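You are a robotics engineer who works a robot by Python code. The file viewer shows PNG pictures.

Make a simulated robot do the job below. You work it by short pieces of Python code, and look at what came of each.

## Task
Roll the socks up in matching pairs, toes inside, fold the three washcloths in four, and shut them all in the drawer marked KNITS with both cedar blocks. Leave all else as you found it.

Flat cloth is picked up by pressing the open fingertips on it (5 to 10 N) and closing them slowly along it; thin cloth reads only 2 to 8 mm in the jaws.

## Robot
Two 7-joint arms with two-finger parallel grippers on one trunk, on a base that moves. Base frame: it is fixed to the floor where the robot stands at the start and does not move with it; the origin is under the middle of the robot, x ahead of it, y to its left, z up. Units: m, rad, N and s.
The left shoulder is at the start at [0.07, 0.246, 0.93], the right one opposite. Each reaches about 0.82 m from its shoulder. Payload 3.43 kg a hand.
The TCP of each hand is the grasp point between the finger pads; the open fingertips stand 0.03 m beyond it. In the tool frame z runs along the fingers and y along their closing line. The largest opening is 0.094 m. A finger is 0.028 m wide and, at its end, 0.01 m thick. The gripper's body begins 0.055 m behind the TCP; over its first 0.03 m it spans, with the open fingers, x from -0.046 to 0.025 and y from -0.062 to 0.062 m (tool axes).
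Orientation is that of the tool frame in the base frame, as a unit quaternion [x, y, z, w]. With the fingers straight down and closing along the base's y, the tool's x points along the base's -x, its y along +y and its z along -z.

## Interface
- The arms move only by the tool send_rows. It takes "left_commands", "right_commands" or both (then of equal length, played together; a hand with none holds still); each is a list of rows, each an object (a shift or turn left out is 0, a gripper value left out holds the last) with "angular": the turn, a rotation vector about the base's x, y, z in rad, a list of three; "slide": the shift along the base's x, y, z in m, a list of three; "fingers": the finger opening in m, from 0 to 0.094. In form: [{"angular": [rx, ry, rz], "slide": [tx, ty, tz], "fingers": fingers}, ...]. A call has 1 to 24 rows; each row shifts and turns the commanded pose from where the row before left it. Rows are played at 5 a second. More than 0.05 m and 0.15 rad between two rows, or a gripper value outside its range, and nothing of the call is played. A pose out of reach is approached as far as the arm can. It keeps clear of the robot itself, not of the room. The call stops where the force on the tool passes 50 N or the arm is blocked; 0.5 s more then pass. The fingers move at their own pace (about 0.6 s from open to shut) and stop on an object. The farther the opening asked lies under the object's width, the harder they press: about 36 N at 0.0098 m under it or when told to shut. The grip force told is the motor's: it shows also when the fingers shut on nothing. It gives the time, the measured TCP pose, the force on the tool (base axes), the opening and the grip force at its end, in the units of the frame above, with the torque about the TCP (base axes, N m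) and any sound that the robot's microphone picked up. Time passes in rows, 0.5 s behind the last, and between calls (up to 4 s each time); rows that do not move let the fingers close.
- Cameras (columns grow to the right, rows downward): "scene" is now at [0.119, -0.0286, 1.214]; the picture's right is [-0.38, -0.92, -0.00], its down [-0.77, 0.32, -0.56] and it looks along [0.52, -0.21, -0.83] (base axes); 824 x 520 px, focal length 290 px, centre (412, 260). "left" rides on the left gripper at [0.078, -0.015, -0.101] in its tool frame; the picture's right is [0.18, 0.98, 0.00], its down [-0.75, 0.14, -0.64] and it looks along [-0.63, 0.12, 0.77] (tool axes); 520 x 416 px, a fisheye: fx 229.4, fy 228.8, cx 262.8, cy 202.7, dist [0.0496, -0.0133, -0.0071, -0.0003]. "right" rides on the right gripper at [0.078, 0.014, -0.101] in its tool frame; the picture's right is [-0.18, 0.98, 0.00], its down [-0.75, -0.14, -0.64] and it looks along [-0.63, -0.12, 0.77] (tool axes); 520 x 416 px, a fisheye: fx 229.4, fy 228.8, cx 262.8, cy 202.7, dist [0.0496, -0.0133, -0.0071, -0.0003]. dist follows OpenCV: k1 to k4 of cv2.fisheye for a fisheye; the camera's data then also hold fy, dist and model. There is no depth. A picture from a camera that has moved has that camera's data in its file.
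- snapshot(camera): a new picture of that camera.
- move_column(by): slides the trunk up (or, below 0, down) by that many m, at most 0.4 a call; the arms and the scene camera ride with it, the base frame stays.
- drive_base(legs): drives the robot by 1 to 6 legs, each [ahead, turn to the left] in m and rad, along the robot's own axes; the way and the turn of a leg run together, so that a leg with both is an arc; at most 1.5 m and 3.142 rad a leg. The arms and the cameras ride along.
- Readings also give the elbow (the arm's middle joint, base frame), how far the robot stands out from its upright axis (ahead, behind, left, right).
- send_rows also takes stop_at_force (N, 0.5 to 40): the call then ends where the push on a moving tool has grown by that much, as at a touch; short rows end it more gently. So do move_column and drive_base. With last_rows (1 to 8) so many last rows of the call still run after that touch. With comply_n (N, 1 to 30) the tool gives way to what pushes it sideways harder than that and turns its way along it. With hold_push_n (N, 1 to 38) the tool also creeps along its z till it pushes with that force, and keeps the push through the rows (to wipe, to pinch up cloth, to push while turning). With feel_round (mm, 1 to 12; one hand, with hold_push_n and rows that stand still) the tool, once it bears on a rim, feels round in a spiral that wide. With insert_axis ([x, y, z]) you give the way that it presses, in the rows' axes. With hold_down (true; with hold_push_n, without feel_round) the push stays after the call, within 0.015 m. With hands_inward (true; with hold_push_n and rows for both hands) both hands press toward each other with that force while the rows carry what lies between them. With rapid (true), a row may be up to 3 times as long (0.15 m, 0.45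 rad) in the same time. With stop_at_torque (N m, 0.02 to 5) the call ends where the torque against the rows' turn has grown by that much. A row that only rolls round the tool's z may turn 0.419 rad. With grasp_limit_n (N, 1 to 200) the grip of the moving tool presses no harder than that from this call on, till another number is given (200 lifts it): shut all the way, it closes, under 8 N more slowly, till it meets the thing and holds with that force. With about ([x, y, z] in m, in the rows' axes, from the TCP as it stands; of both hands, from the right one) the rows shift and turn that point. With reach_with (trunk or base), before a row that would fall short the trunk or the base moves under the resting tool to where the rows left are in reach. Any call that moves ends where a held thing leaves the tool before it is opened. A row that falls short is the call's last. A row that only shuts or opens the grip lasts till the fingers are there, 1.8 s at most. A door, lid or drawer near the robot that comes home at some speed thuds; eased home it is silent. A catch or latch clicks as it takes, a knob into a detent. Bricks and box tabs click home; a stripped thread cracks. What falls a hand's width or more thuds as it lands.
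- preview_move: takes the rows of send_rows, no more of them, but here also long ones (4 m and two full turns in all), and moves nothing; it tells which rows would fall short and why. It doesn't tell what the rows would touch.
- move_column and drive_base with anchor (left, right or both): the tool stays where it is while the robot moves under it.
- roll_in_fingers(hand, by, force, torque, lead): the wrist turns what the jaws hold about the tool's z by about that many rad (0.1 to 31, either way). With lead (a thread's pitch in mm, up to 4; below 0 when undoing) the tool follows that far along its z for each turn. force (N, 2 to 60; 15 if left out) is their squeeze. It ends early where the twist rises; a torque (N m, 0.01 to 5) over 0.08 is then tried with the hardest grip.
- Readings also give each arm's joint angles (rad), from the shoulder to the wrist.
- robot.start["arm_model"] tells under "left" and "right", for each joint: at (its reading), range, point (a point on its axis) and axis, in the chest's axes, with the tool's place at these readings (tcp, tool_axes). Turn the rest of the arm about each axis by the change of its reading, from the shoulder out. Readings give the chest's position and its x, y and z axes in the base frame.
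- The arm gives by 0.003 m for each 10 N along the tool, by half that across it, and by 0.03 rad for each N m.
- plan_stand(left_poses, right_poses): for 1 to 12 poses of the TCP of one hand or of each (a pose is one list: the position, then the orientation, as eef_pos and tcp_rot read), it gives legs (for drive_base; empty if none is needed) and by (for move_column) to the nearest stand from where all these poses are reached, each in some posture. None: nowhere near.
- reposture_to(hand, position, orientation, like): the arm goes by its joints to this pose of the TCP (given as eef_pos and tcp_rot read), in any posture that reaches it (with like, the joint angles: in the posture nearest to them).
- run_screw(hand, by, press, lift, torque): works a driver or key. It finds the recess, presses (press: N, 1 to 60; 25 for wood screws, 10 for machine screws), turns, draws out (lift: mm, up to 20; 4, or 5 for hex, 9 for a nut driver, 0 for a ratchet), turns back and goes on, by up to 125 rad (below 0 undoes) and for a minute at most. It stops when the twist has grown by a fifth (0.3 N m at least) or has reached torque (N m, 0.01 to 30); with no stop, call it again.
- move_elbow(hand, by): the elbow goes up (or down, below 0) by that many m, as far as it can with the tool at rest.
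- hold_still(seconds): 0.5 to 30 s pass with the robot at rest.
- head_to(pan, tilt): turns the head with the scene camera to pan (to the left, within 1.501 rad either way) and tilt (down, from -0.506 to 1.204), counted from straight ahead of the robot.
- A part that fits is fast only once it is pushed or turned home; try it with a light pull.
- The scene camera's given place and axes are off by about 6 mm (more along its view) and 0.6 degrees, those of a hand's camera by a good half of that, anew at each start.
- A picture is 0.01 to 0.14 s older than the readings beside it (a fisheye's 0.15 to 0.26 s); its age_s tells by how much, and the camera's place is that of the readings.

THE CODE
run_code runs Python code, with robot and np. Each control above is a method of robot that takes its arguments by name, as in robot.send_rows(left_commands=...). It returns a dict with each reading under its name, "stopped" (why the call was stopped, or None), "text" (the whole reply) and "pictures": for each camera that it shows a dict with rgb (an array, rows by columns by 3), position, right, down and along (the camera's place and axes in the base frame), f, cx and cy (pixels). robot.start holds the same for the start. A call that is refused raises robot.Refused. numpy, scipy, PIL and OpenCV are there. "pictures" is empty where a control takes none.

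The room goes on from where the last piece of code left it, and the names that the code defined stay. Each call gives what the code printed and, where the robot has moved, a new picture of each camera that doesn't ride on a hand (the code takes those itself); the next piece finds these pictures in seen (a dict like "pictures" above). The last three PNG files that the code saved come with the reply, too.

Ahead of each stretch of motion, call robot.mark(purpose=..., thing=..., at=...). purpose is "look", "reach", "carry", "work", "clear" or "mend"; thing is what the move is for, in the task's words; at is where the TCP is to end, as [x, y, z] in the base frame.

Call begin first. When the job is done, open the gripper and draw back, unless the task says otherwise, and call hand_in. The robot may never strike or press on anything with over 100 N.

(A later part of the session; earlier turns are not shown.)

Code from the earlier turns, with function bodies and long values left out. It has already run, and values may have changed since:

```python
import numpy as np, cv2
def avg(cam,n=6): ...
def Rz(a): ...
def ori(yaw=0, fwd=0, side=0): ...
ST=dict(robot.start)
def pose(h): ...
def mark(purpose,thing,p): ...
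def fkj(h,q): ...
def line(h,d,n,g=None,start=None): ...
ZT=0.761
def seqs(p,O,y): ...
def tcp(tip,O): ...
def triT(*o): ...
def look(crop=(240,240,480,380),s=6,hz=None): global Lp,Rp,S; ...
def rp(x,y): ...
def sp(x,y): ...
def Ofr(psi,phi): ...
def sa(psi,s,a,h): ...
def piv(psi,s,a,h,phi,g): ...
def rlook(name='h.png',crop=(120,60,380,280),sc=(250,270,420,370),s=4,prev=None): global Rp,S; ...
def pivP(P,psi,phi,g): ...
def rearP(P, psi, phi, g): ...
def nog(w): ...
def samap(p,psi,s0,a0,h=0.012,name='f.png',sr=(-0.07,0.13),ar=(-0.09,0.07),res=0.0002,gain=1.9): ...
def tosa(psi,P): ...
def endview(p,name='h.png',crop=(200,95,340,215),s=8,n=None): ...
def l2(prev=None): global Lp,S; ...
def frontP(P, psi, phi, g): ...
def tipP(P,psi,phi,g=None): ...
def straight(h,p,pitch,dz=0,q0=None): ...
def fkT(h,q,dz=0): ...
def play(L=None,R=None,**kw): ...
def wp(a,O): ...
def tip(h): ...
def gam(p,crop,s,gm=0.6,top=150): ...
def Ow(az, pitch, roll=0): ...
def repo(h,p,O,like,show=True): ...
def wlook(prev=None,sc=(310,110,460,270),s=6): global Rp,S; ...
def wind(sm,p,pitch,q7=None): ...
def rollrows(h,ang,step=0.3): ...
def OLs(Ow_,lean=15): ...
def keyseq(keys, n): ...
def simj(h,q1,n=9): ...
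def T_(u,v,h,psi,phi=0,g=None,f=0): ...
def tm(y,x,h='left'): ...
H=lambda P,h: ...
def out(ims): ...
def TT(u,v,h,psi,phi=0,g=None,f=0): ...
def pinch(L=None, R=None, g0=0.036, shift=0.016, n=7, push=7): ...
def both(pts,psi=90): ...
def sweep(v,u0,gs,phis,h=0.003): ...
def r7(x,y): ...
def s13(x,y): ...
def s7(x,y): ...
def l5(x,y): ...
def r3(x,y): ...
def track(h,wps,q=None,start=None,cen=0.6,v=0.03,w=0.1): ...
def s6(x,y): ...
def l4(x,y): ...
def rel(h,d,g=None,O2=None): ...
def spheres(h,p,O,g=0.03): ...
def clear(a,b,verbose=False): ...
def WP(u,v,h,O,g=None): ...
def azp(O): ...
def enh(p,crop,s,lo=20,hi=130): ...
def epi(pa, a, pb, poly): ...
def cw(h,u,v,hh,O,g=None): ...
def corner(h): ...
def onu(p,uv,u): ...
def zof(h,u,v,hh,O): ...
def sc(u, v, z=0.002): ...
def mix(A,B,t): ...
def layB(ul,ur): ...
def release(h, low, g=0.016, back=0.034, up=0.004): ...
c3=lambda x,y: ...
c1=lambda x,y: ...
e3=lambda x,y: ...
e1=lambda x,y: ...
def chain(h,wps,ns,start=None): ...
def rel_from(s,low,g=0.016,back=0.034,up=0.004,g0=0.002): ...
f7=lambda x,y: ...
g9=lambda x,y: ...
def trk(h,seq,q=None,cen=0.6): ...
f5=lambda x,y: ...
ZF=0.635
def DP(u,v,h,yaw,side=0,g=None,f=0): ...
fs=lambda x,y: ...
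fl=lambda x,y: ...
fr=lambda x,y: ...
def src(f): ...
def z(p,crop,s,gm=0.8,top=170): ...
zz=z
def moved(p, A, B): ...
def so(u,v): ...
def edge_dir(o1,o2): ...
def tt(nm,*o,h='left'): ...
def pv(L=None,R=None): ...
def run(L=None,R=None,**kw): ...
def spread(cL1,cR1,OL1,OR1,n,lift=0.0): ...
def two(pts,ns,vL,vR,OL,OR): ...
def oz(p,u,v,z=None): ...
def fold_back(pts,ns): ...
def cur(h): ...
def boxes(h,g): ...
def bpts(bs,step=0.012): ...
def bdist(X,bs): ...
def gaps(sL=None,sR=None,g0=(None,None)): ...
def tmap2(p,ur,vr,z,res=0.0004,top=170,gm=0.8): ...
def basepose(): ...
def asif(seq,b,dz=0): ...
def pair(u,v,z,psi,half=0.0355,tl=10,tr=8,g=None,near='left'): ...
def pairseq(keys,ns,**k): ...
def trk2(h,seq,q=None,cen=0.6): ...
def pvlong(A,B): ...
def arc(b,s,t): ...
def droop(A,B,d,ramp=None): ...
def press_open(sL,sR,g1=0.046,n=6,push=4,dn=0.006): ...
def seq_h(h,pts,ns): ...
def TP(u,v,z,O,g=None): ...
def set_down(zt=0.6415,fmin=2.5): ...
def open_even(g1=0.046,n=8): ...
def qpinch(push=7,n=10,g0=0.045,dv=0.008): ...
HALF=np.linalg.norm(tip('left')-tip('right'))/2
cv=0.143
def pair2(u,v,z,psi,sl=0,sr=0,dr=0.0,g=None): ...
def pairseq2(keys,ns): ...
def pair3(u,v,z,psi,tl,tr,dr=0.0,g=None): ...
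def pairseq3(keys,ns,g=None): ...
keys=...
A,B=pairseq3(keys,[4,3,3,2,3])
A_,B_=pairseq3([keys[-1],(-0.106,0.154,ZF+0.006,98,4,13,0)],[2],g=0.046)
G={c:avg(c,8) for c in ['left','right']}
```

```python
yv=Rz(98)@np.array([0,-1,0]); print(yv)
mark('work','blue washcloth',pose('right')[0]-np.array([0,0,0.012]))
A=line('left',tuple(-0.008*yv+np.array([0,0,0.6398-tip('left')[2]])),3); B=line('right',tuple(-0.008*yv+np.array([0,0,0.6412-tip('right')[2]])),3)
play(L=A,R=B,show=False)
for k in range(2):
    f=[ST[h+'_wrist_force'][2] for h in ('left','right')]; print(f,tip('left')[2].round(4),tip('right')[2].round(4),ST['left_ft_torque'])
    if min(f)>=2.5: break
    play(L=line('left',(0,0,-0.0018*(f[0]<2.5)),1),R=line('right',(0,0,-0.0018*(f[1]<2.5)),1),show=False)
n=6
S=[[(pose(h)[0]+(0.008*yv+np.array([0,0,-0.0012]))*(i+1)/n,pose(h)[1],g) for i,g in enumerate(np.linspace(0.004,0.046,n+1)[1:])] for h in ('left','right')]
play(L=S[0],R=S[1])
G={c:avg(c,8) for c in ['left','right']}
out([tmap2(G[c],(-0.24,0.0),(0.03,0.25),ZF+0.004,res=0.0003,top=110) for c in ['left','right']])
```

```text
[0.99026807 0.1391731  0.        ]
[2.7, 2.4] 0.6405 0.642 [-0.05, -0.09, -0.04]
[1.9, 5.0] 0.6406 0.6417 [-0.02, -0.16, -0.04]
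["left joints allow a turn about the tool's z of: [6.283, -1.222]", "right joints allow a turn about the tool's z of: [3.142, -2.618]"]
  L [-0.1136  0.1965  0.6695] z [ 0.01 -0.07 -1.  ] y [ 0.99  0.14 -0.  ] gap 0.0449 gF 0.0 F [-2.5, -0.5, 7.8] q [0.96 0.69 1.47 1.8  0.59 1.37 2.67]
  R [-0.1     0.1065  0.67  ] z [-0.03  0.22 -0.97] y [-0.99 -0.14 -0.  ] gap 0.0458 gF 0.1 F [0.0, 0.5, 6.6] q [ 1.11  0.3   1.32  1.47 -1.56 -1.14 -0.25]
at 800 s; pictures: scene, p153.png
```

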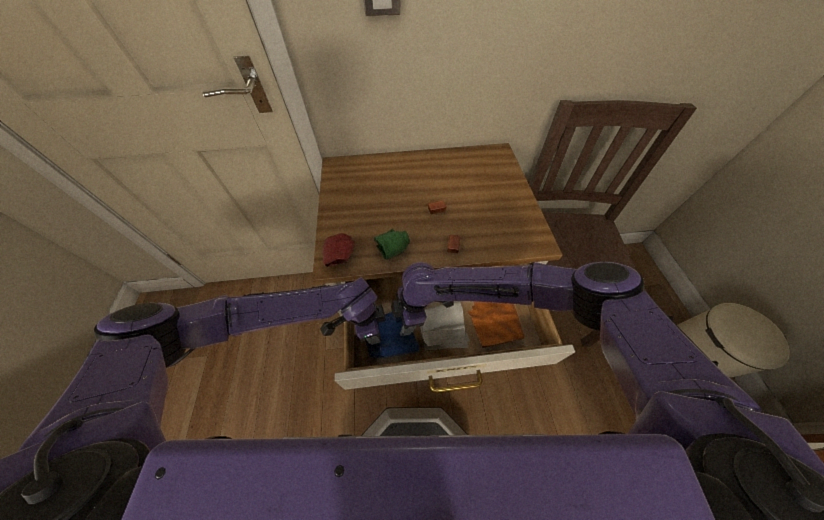

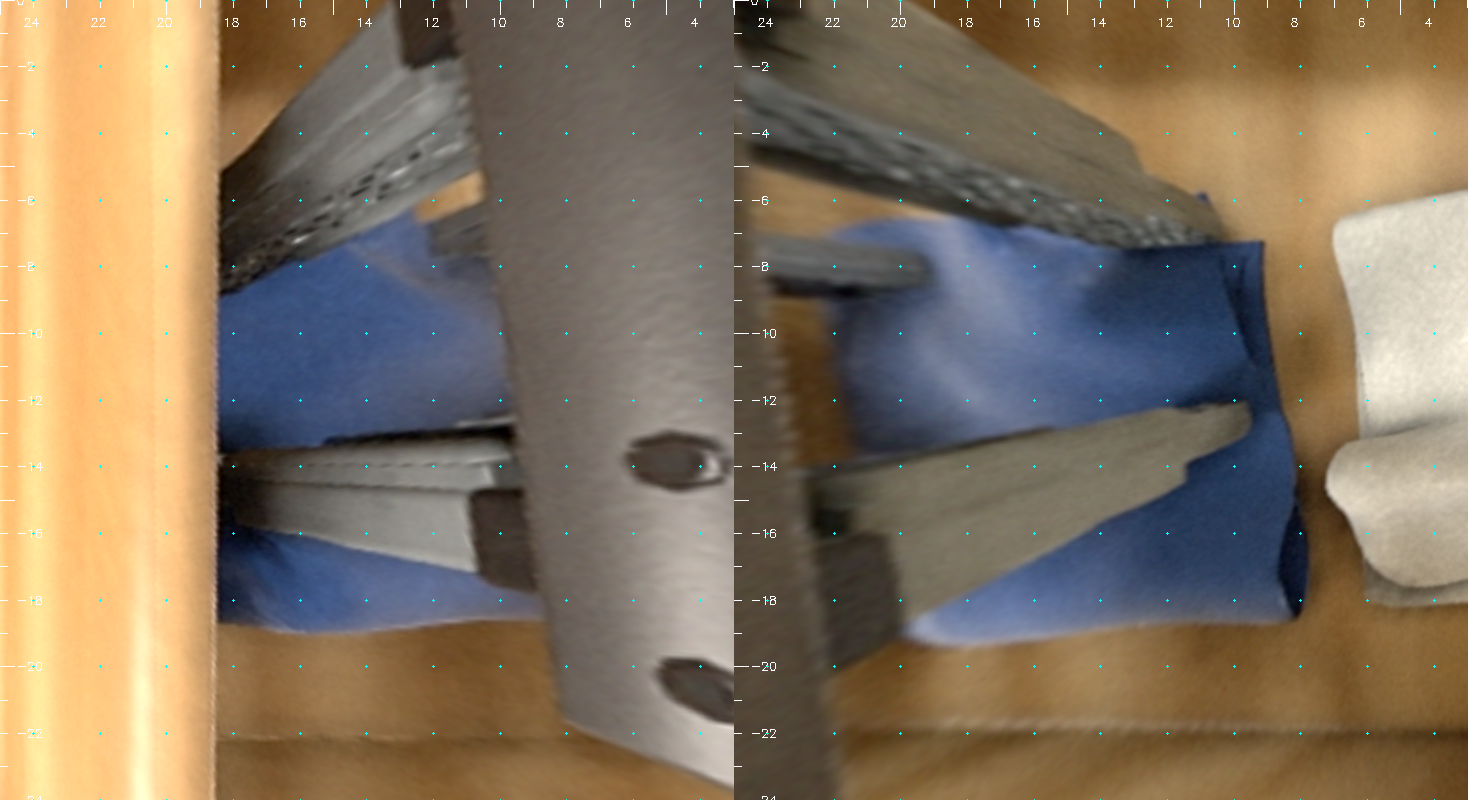

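```python
tl0,tr0=tip('left'),tip('right'); OL0,OR0=pose('left')[1],pose('right')[1]
A=chain('left',[TP(tl0[0],tl0[1],0.685,OL0),TP(-0.095,0.185,0.79,ori(272,3)),TP(-0.03,0.17,0.86,ori(270,0,10),0.054)],[4,5,6])
B=chain('right',[TP(tr0[0],tr0[1],0.685,OR0),TP(-0.09,0.06,0.79,ori(75,13)),TP(-0.02,-0.035,0.85,ori(22,18),0.055)],[4,5,6])
print(gaps(A,B))
mark('clear','blue washcloth',B[-1][0])
run(L=A,R=B)
G={c:avg(c,10) for c in ['scene','left','right']}
out([tmap2(G['scene'],(-0.24,0.0),(-0.27,0.27),ZF+0.008,res=0.0005,top=120),zz(G['scene'],(315,220,425,280),7,top=120)])
out([zz(G['left'],(0,0,520,300),1.8,top=130),zz(G['right'],(0,0,520,300),1.8,top=130)])
```

```text
{'hands': (0.017, 3), 'Lfront': (0.046, 0), 'Llwall': (0.016, 0), 'Ledge': (0.039, 0), 'Redge': (0.024, 0)}
Traceback (most recent call last):
  File "code331", line 6, in <module>
    run(L=A,R=B)
    ~~~^^^^^^^^^
  File "code262", line 12, in run
    return play(L=L,R=R,**kw)
  File "code60", line 4, in play
    r=_play(L=L,R=R,**kw)
  File "code5", line 59, in play
    r=upd(robot.send_rows(**{k:x[i:i+sz] for k,x in d.items()},**kw),False)
          ~~~~~~~~~~~~~~~^^^^^^^^^^^^^^^^^^^^^^^^^^^^^^^^^^^^^^^^^^^
Refused: row 10 steps farther than a row can; nothing moved
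at 800 s; pictures: scene
```

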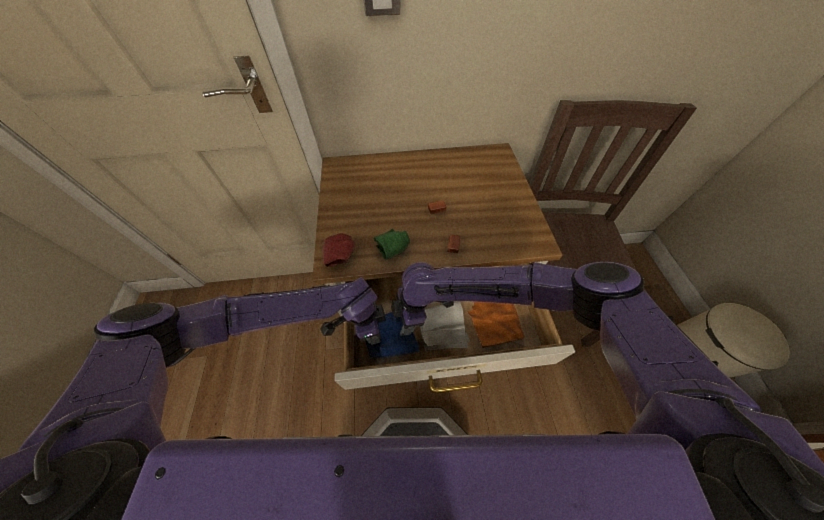

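```python
A=chain('left',[TP(tl0[0],tl0[1],0.685,OL0),TP(-0.095,0.185,0.79,ori(272,3)),TP(-0.03,0.17,0.86,ori(270,0,10),0.054)],[4,5,8])
B=chain('right',[TP(tr0[0],tr0[1],0.685,OR0),TP(-0.09,0.06,0.79,ori(75,13)),TP(-0.02,-0.035,0.85,ori(22,18),0.055)],[4,5,8])
run(L=A,R=B)
G={c:avg(c,10) for c in ['scene','left','right']}
out([tmap2(G['scene'],(-0.24,0.0),(-0.27,0.27),ZF+0.008,res=0.0005,top=120),zz(G['scene'],(315,220,425,280),7,top=120)])
out([zz(G['left'],(0,0,520,300),1.8,top=130),zz(G['right'],(0,0,520,300),1.8,top=130)])
```

```text
["left joints allow a turn about the tool's z of: [5.585, -1.745]", "right joints allow a turn about the tool's z of: [1.92, -4.014]"]
  L [-0.0332  0.1694  0.887 ] z [ 0.17 -0.   -0.98] y [ 0.98 -0.    0.17] gap 0.0531 gF 0.1 F [-1.1, 0.0, -0.1] q [1.44 0.66 1.55 1.93 0.72 1.78 2.41]
  R [-0.0278 -0.0387  0.8756] z [ 0.28  0.12 -0.95] y [-0.37  0.93  0.  ] gap 0.0551 gF 0.0 F [0.1, 0.6, -1.0] q [ 1.54  0.8   1.4   1.95 -1.49 -1.36  1.12]
at 804 s; pictures: scene, p154.png, p155.png
```

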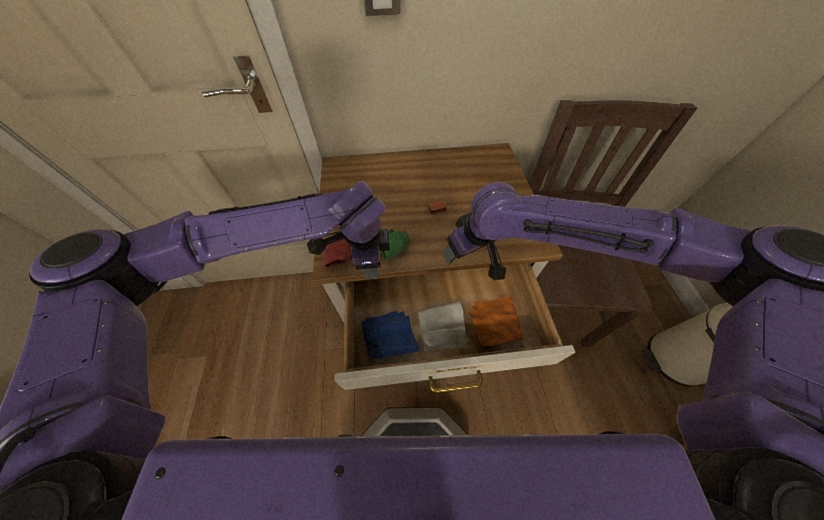

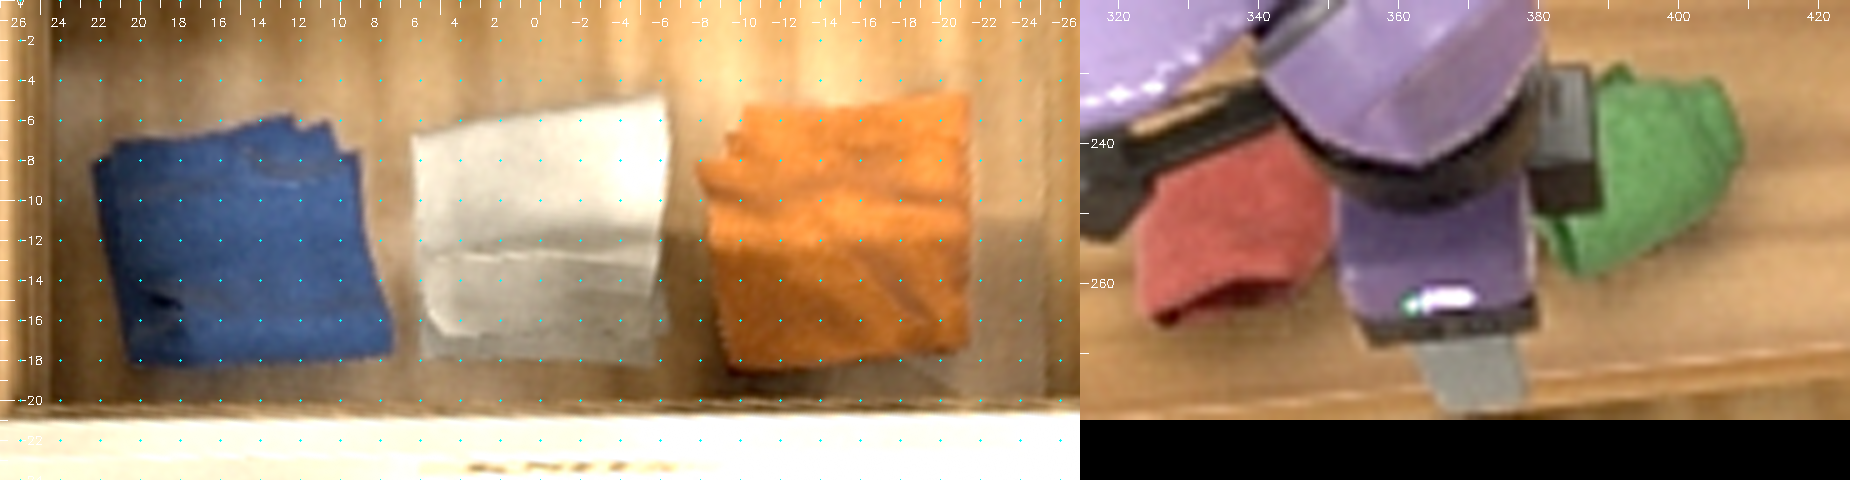

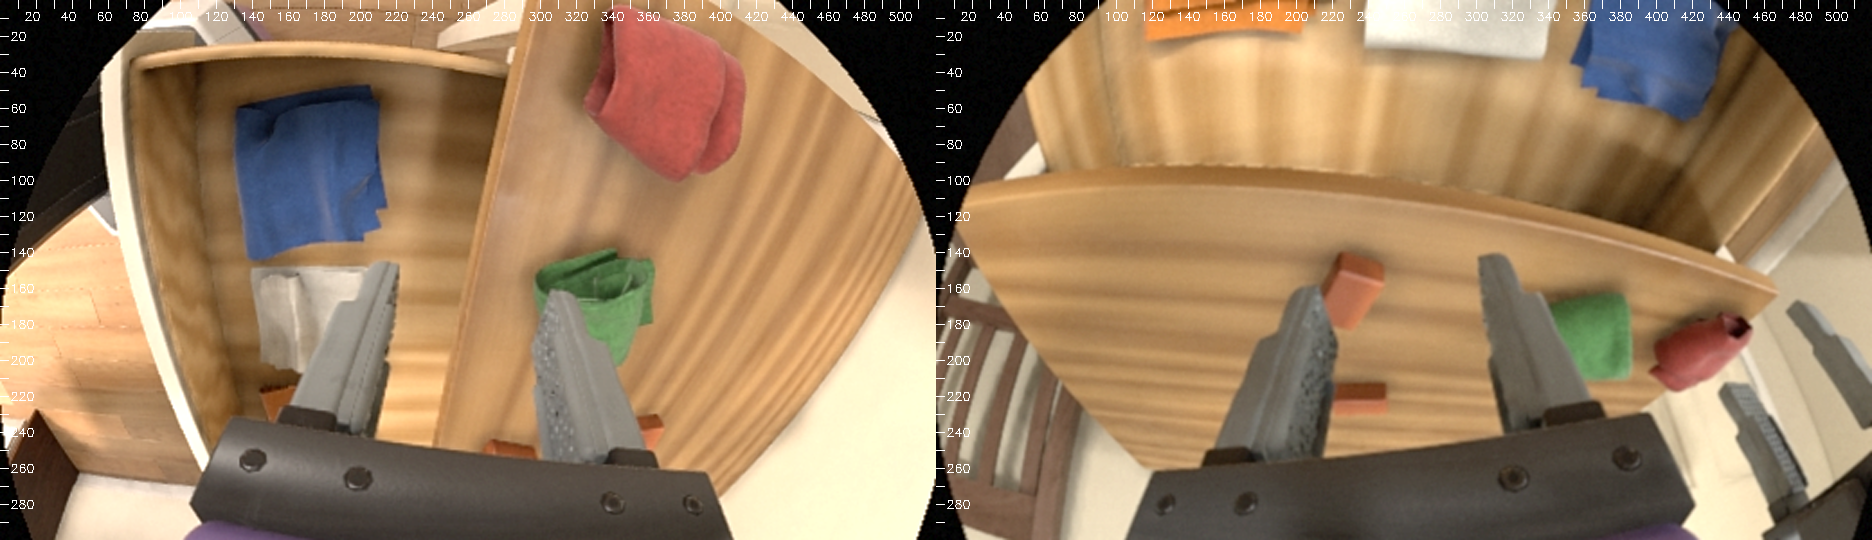

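```python
out([zz(G['left'],(285,125,375,215),9,top=120),zz(G['left'],(315,0,425,110),8,top=130)])
out([zz(G['right'],(335,150,465,230),8,top=120),tmap2(G['left'],(0.0,0.16),(0.04,0.34),ZT+0.015,res=0.0004,top=130)])
```

```text
at 804 s; pictures: p156.png, p157.png
```

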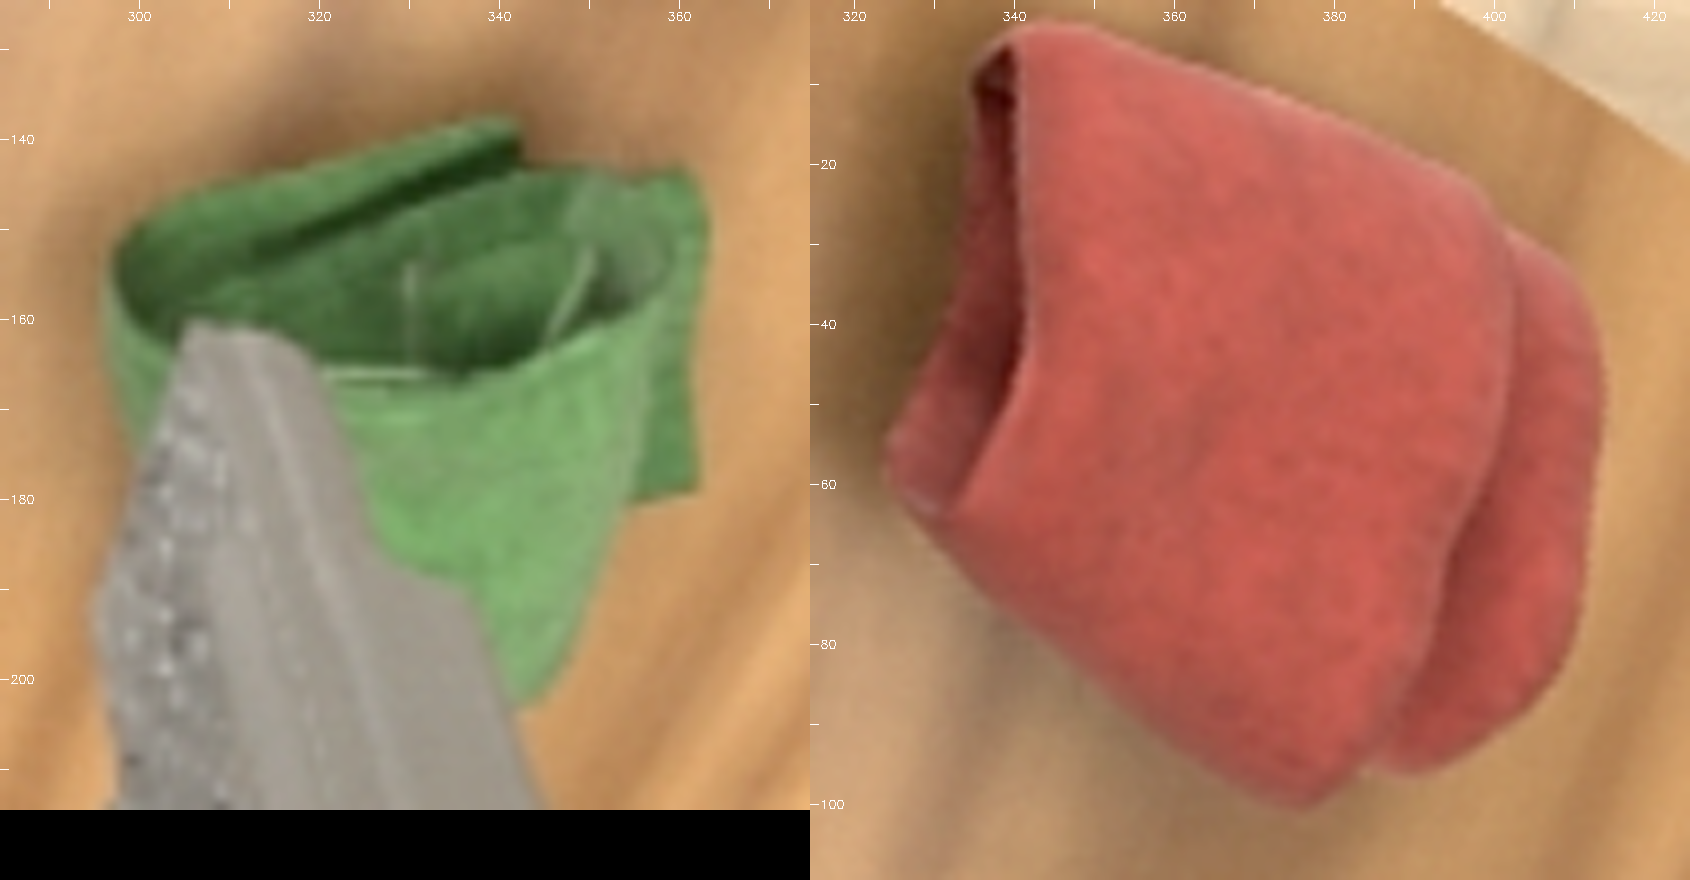

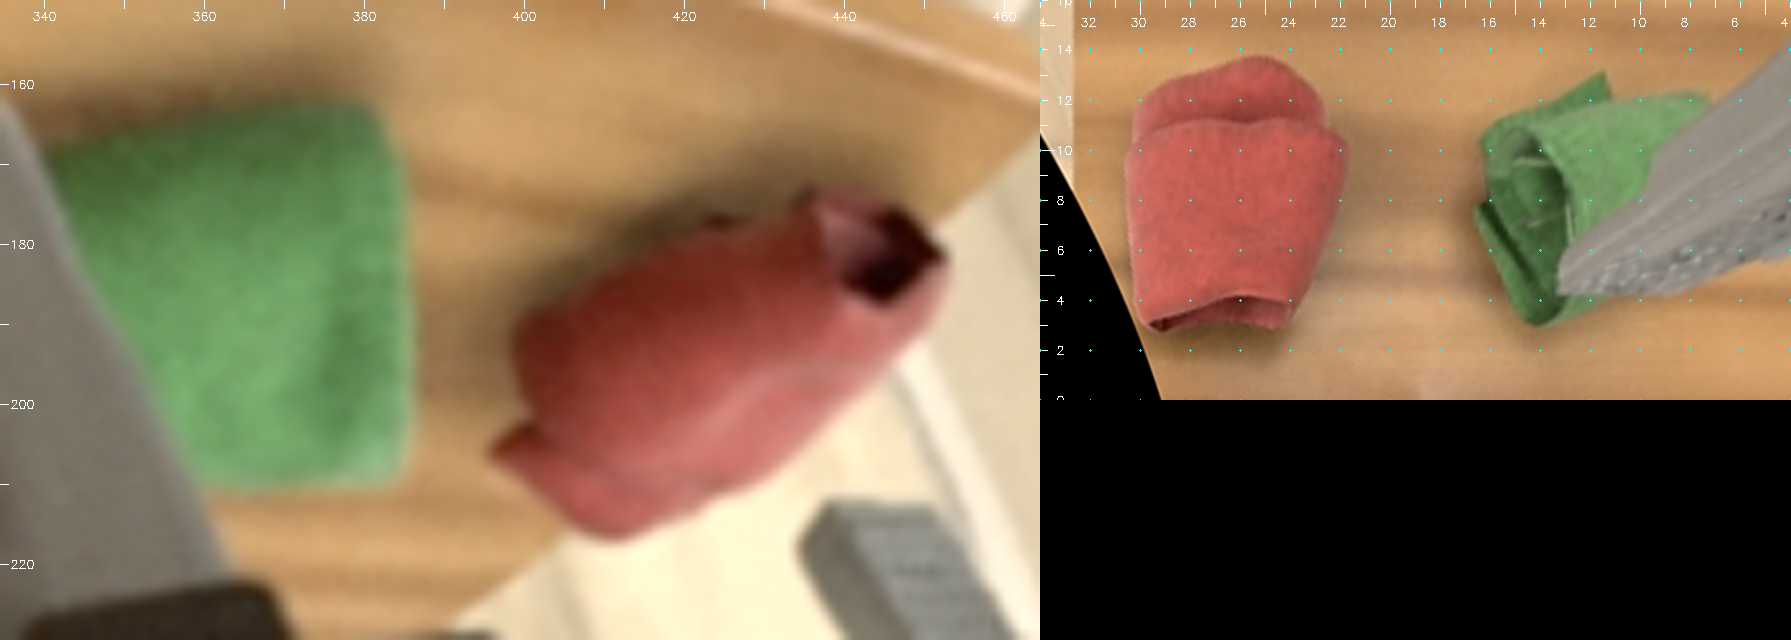

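```python
import inspect, linecache
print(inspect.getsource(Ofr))
hits=[k for k in linecache.cache if k.startswith('code') and any('red socks' in l for l in linecache.getlines(k))]
print(hits)
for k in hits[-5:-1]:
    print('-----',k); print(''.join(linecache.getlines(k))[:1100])
out([tmap2(G['right'],(0.01,0.26),(-0.11,0.04),ZT+0.022,res=0.0003,top=140),tmap2(G['scene'],(0.01,0.26),(-0.11,0.04),ZT+0.022,res=0.0003,top=140)])
```

```text
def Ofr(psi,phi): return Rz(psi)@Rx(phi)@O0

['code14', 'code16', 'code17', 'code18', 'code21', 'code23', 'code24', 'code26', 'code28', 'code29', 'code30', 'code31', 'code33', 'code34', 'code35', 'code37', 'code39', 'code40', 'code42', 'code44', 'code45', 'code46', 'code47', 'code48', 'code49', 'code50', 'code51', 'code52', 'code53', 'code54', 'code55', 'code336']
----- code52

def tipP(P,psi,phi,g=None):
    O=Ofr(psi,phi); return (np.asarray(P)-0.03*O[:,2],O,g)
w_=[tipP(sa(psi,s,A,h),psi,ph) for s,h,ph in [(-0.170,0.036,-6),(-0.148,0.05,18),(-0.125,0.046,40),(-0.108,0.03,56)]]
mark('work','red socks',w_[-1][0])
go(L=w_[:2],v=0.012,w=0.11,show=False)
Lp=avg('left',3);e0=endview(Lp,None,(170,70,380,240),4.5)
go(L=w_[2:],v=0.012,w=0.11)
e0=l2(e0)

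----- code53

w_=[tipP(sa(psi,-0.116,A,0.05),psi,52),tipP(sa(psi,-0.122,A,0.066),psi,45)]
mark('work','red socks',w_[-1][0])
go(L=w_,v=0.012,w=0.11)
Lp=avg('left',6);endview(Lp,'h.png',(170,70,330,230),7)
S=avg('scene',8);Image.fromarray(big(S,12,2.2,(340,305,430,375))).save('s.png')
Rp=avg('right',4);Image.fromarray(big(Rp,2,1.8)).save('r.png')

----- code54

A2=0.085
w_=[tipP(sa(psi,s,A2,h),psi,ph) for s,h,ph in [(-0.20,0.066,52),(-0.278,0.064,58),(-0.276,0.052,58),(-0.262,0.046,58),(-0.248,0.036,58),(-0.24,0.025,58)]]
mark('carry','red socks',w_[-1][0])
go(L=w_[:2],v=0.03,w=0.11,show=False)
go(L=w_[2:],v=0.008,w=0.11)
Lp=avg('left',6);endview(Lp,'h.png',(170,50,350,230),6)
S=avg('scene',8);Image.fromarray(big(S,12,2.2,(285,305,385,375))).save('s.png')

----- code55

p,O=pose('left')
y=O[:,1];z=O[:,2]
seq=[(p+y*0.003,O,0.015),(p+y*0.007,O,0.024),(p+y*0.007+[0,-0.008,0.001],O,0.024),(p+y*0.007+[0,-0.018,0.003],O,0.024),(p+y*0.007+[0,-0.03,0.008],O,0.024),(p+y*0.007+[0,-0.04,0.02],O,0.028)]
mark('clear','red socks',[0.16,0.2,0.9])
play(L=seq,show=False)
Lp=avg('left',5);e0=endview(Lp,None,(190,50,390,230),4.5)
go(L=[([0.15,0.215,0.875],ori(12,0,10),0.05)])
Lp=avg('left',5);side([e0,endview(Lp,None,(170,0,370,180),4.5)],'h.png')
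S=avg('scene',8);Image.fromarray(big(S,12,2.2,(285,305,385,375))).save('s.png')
at 804 s; pictures: p158.png
```

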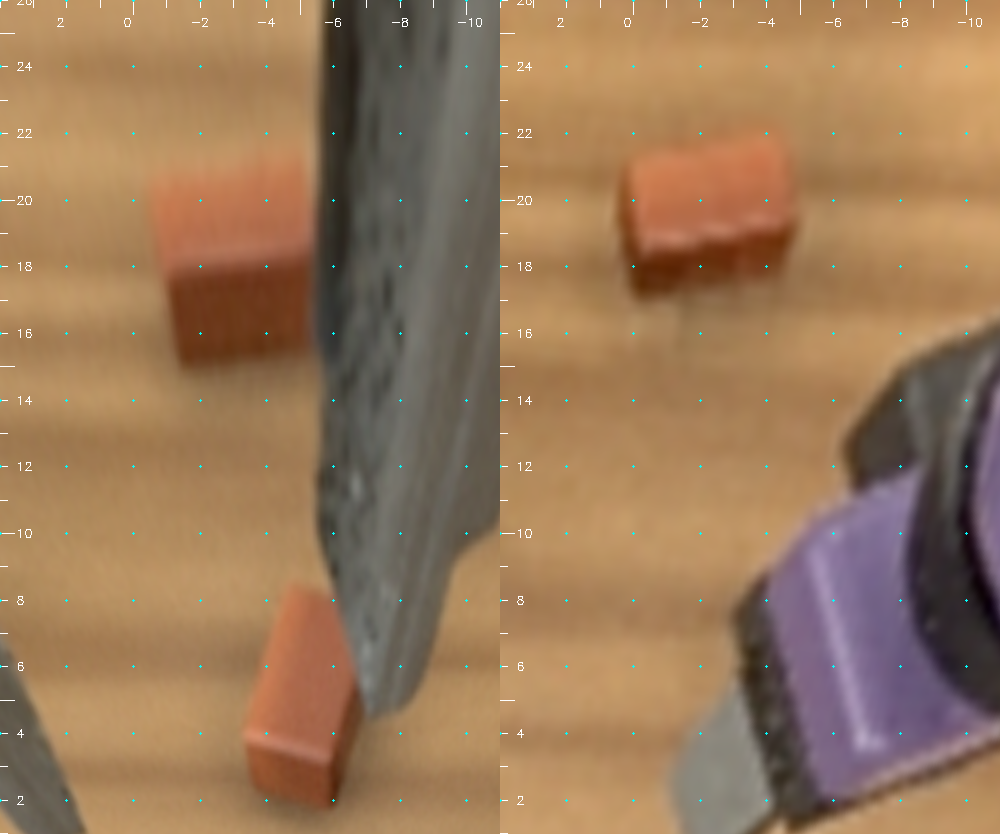

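```python
def pinP(P,O,g,s):
    return (np.asarray(P,float)-0.03*O[:,2]-s*(g/2)*O[:,1],O,g)
Fp=np.array([0.076,0.275])
def Hh(F,h): return np.array([F[0],F[1],ZT+h])
A=chain('left',[TP(0.03,0.245,0.855,ori(222,0,10),0.054),pinP(Hh(Fp,0.06),ori(180,0,12),0.054,+1)],[7,7])
B=chain('right',[TP(0.03,-0.047,0.83,ori(-13,26),0.052)],[14])
seq=[pinP(Hh(Fp,0.018),ori(180,0,ph),g,+1) for ph,g in [(15.5,0.054),(20,0.038),(30,0.017),(30,0.007)]]
nx=[TP(0.07,0.275,ZT+0.09,ori(180,0,45)),TP(0.0,0.22,ZT+0.10,ori(225,0,50)),TP(-0.05,0.13,0.80,ori(270,0,52)),TP(-0.015,0.13,0.70,ori(270,0,52)),TP(-0.035,0.13,0.662,ori(270,0,52)),TP(-0.045,0.13,0.66,ori(270,0,20))]
print(gaps(A,B),pv(A,B),pvlong(A[1::2]+seq+nx,None)); print(gaps(nx,None))
mark('reach','red socks',A[-1][0])
run(L=A,R=B)
G={c:avg(c,10) for c in ['scene','left','right']}
out([zz(G['left'],(170,40,350,200),5,top=130),tmap2(G['left'],(0.0,0.16),(0.19,0.35),ZT+0.018,res=0.0003,top=130),zz(G['scene'],(315,225,365,275),9,top=120)])
out([tmap2(G['right'],(0.01,0.26),(-0.11,0.04),ZT+0.022,res=0.0003,top=140),zz(G['right'],(170,60,350,240),4.5,top=140)])
```

```text
{'Ledge': (0.057, 12)} every row is in reach every row is in reach
{'Lfront': (0.019, 4), 'Llwall': (0.007, 4), 'Ledge': (-0.006, 3)}
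["left joints allow a turn about the tool's z of: [3.142, -2.793]", "right joints allow a turn about the tool's z of: [1.047, -4.887]"]
  L [0.0753 0.3076 0.844 ] z [-0.   -0.2  -0.98] y [-0.   -0.98  0.2 ] gap 0.0531 gF 0.2 F [-1.2, 0.5, 0.1] q [1.46 0.86 1.46 1.48 1.26 1.46 0.26]
  R [ 0.0173 -0.0439  0.8575] z [ 0.43 -0.1  -0.9 ] y [ 0.22  0.98 -0.01] gap 0.0519 gF 0.0 F [0.2, 0.8, 0.1] q [ 1.57  0.63  1.3   1.83 -1.69 -1.46  1.88]
at 808 s; pictures: scene, p159.png, p160.png
```

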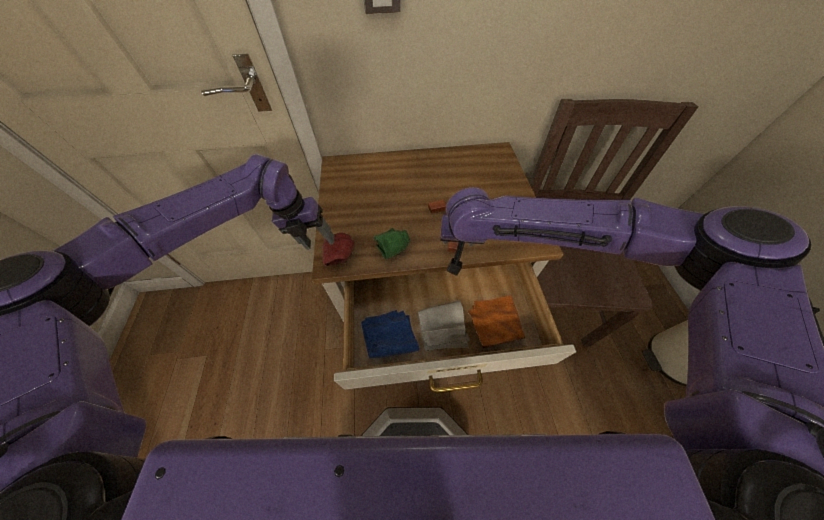

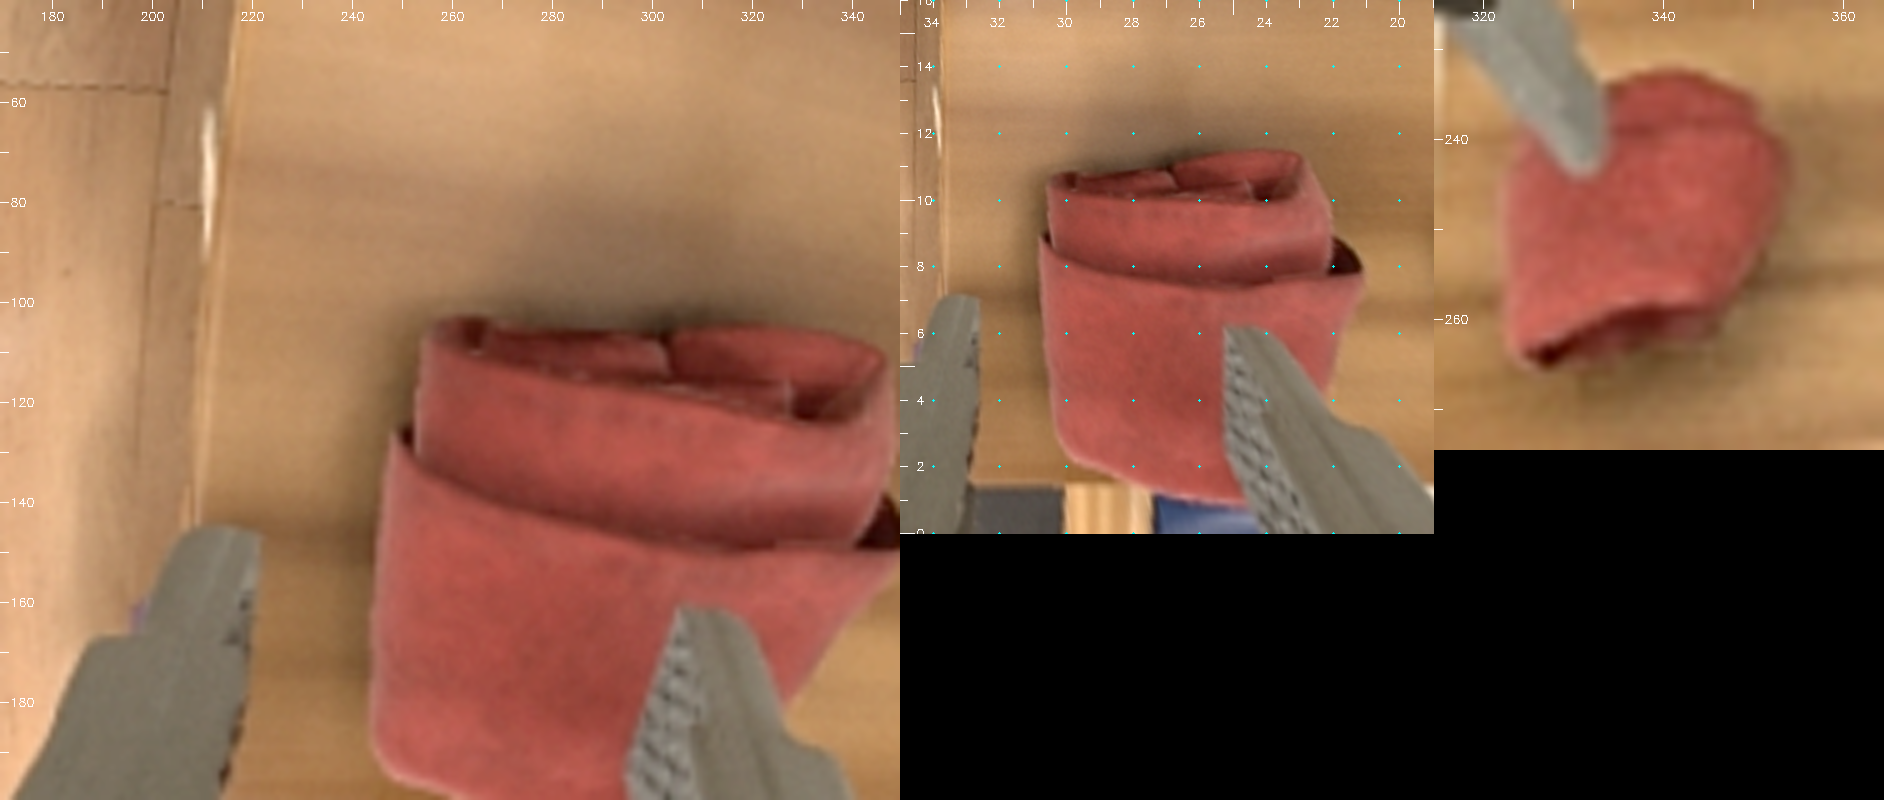

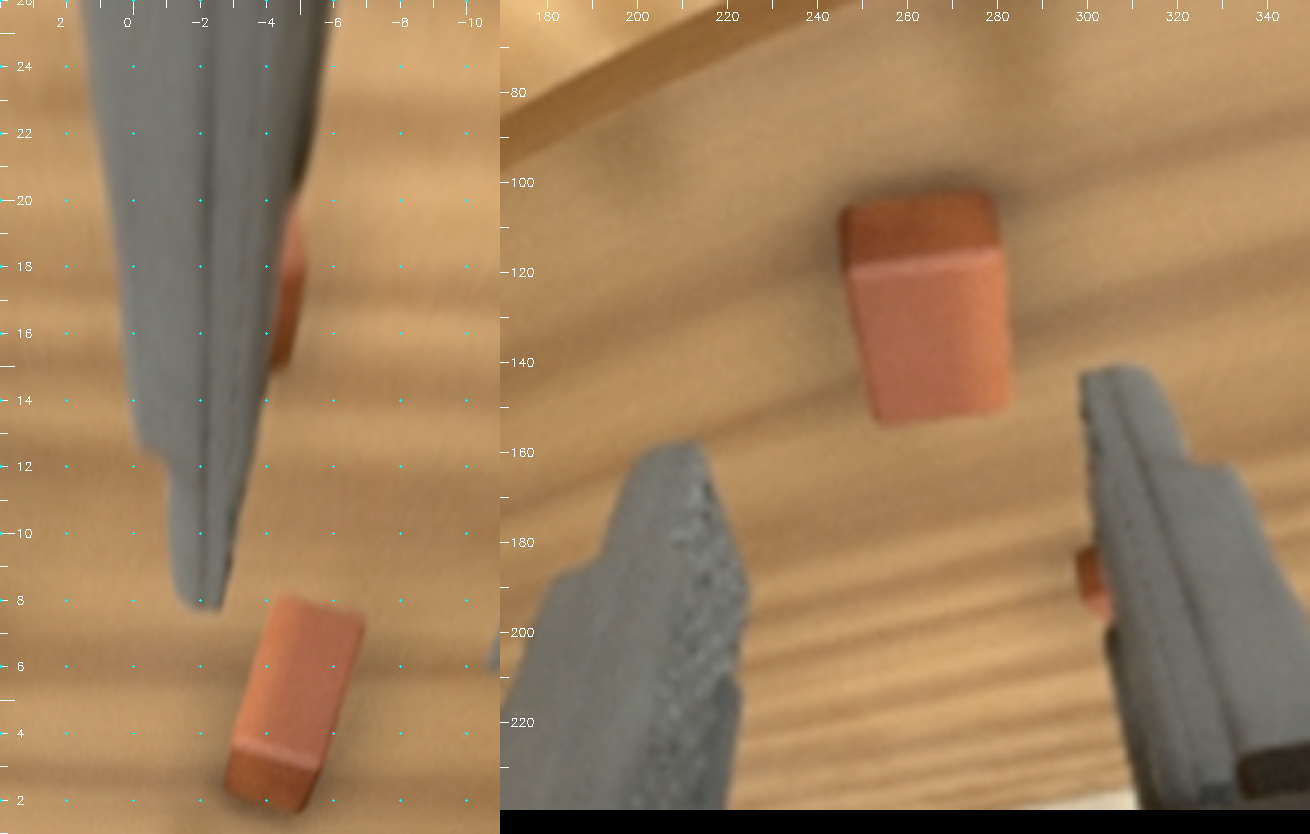

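```python
Fp=np.array([0.071,0.273])
A=chain('left',[pinP(Hh(Fp,0.045),ori(180,0,14),0.054,+1),pinP(Hh(Fp,0.02),ori(180,0,17),0.054,+1)],[3,4])
seq=[pinP(Hh(Fp,0.0195),ori(180,0,ph),g,+1) for ph,g in [(19,0.046),(22,0.038),(26,0.031),(30,0.024),(32,0.017),(32,0.011),(32,0.007)]]
mark('reach','red socks',A[-1][0])
run(L=A,show=False)
e0=zz(avg('left',4),(190,70,370,220),5,top=130); print(ST['left_wrist_force'])
mark('reach','red socks',seq[-1][0])
run(L=seq)
out([e0,zz(avg('left',6),(190,70,370,220),5,top=130)])
```

```text
[-0.4, -0.3, 1.8]
["left joints allow a turn about the tool's z of: [2.967, -2.793]"]
  L [0.0709 0.2922 0.8042] z [-0.   -0.53 -0.85] y [ 0.   -0.85  0.53] gap 0.0116 gF 14.5 F [-0.7, 0.9, 2.0] q [1.22 0.91 1.61 1.4  1.6  1.21 0.07]
  R [ 0.017  -0.0436  0.8576] z [ 0.43 -0.1  -0.9 ] y [ 0.22  0.98 -0.01] gap 0.0519 gF 0.0 F [0.1, 0.4, 0.1] q [ 1.57  0.63  1.3   1.83 -1.69 -1.46  1.88]
at 812 s; pictures: scene, p161.png
```

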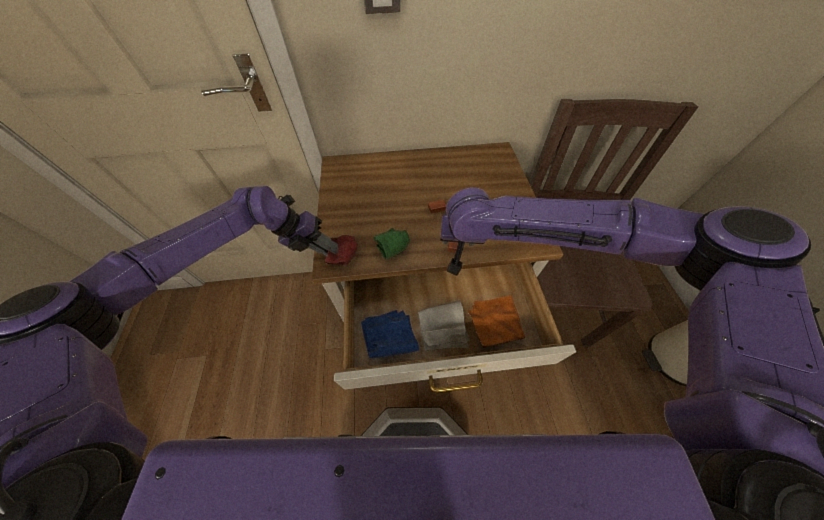

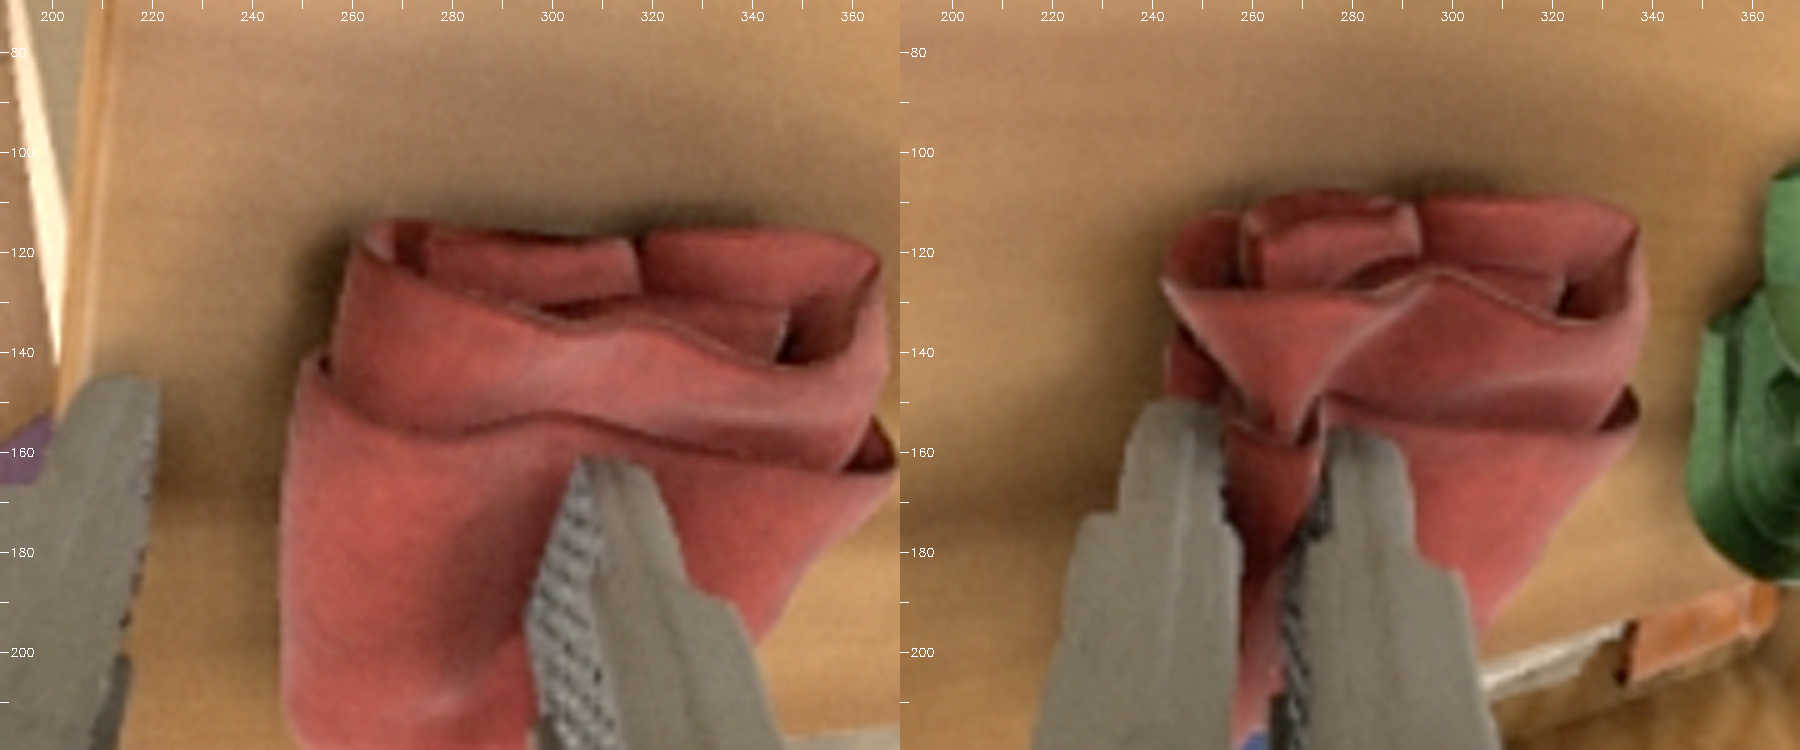

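```python
t0=tip('left')
A=chain('left',[TP(t0[0],t0[1]+0.002,ZT+0.04,ori(180,0,43)),TP(t0[0]-0.008,t0[1],ZT+0.085,ori(186,0,53))],[5,6])
mark('carry','red socks',np.array([-0.05,0.125,0.68]))
run(L=A)
G={c:avg(c,8) for c in ['scene','left','right']}
out([zz(G['left'],(170,60,370,220),5,top=130),zz(G['scene'],(300,205,380,275),10,top=120)])
out([zz(G['right'],(380,120,520,300),5,top=120)])
```

```text
["left joints allow a turn about the tool's z of: [2.967, -3.142]"]
  L [0.0601 0.3009 0.8634] z [ 0.08 -0.79 -0.6 ] y [ 0.06 -0.6   0.8 ] gap 0.011 gF 11.5 F [-0.1, 0.5, -0.7] q [ 1.08  1.1   1.8   1.53  1.98  1.09 -0.07]
  R [ 0.0172 -0.0436  0.8573] z [ 0.43 -0.1  -0.9 ] y [ 0.22  0.98 -0.01] gap 0.0519 gF 0.1 F [0.2, 0.8, 0.1] q [ 1.57  0.63  1.3   1.83 -1.69 -1.46  1.88]
at 816 s; pictures: scene, p162.png, p163.png
```

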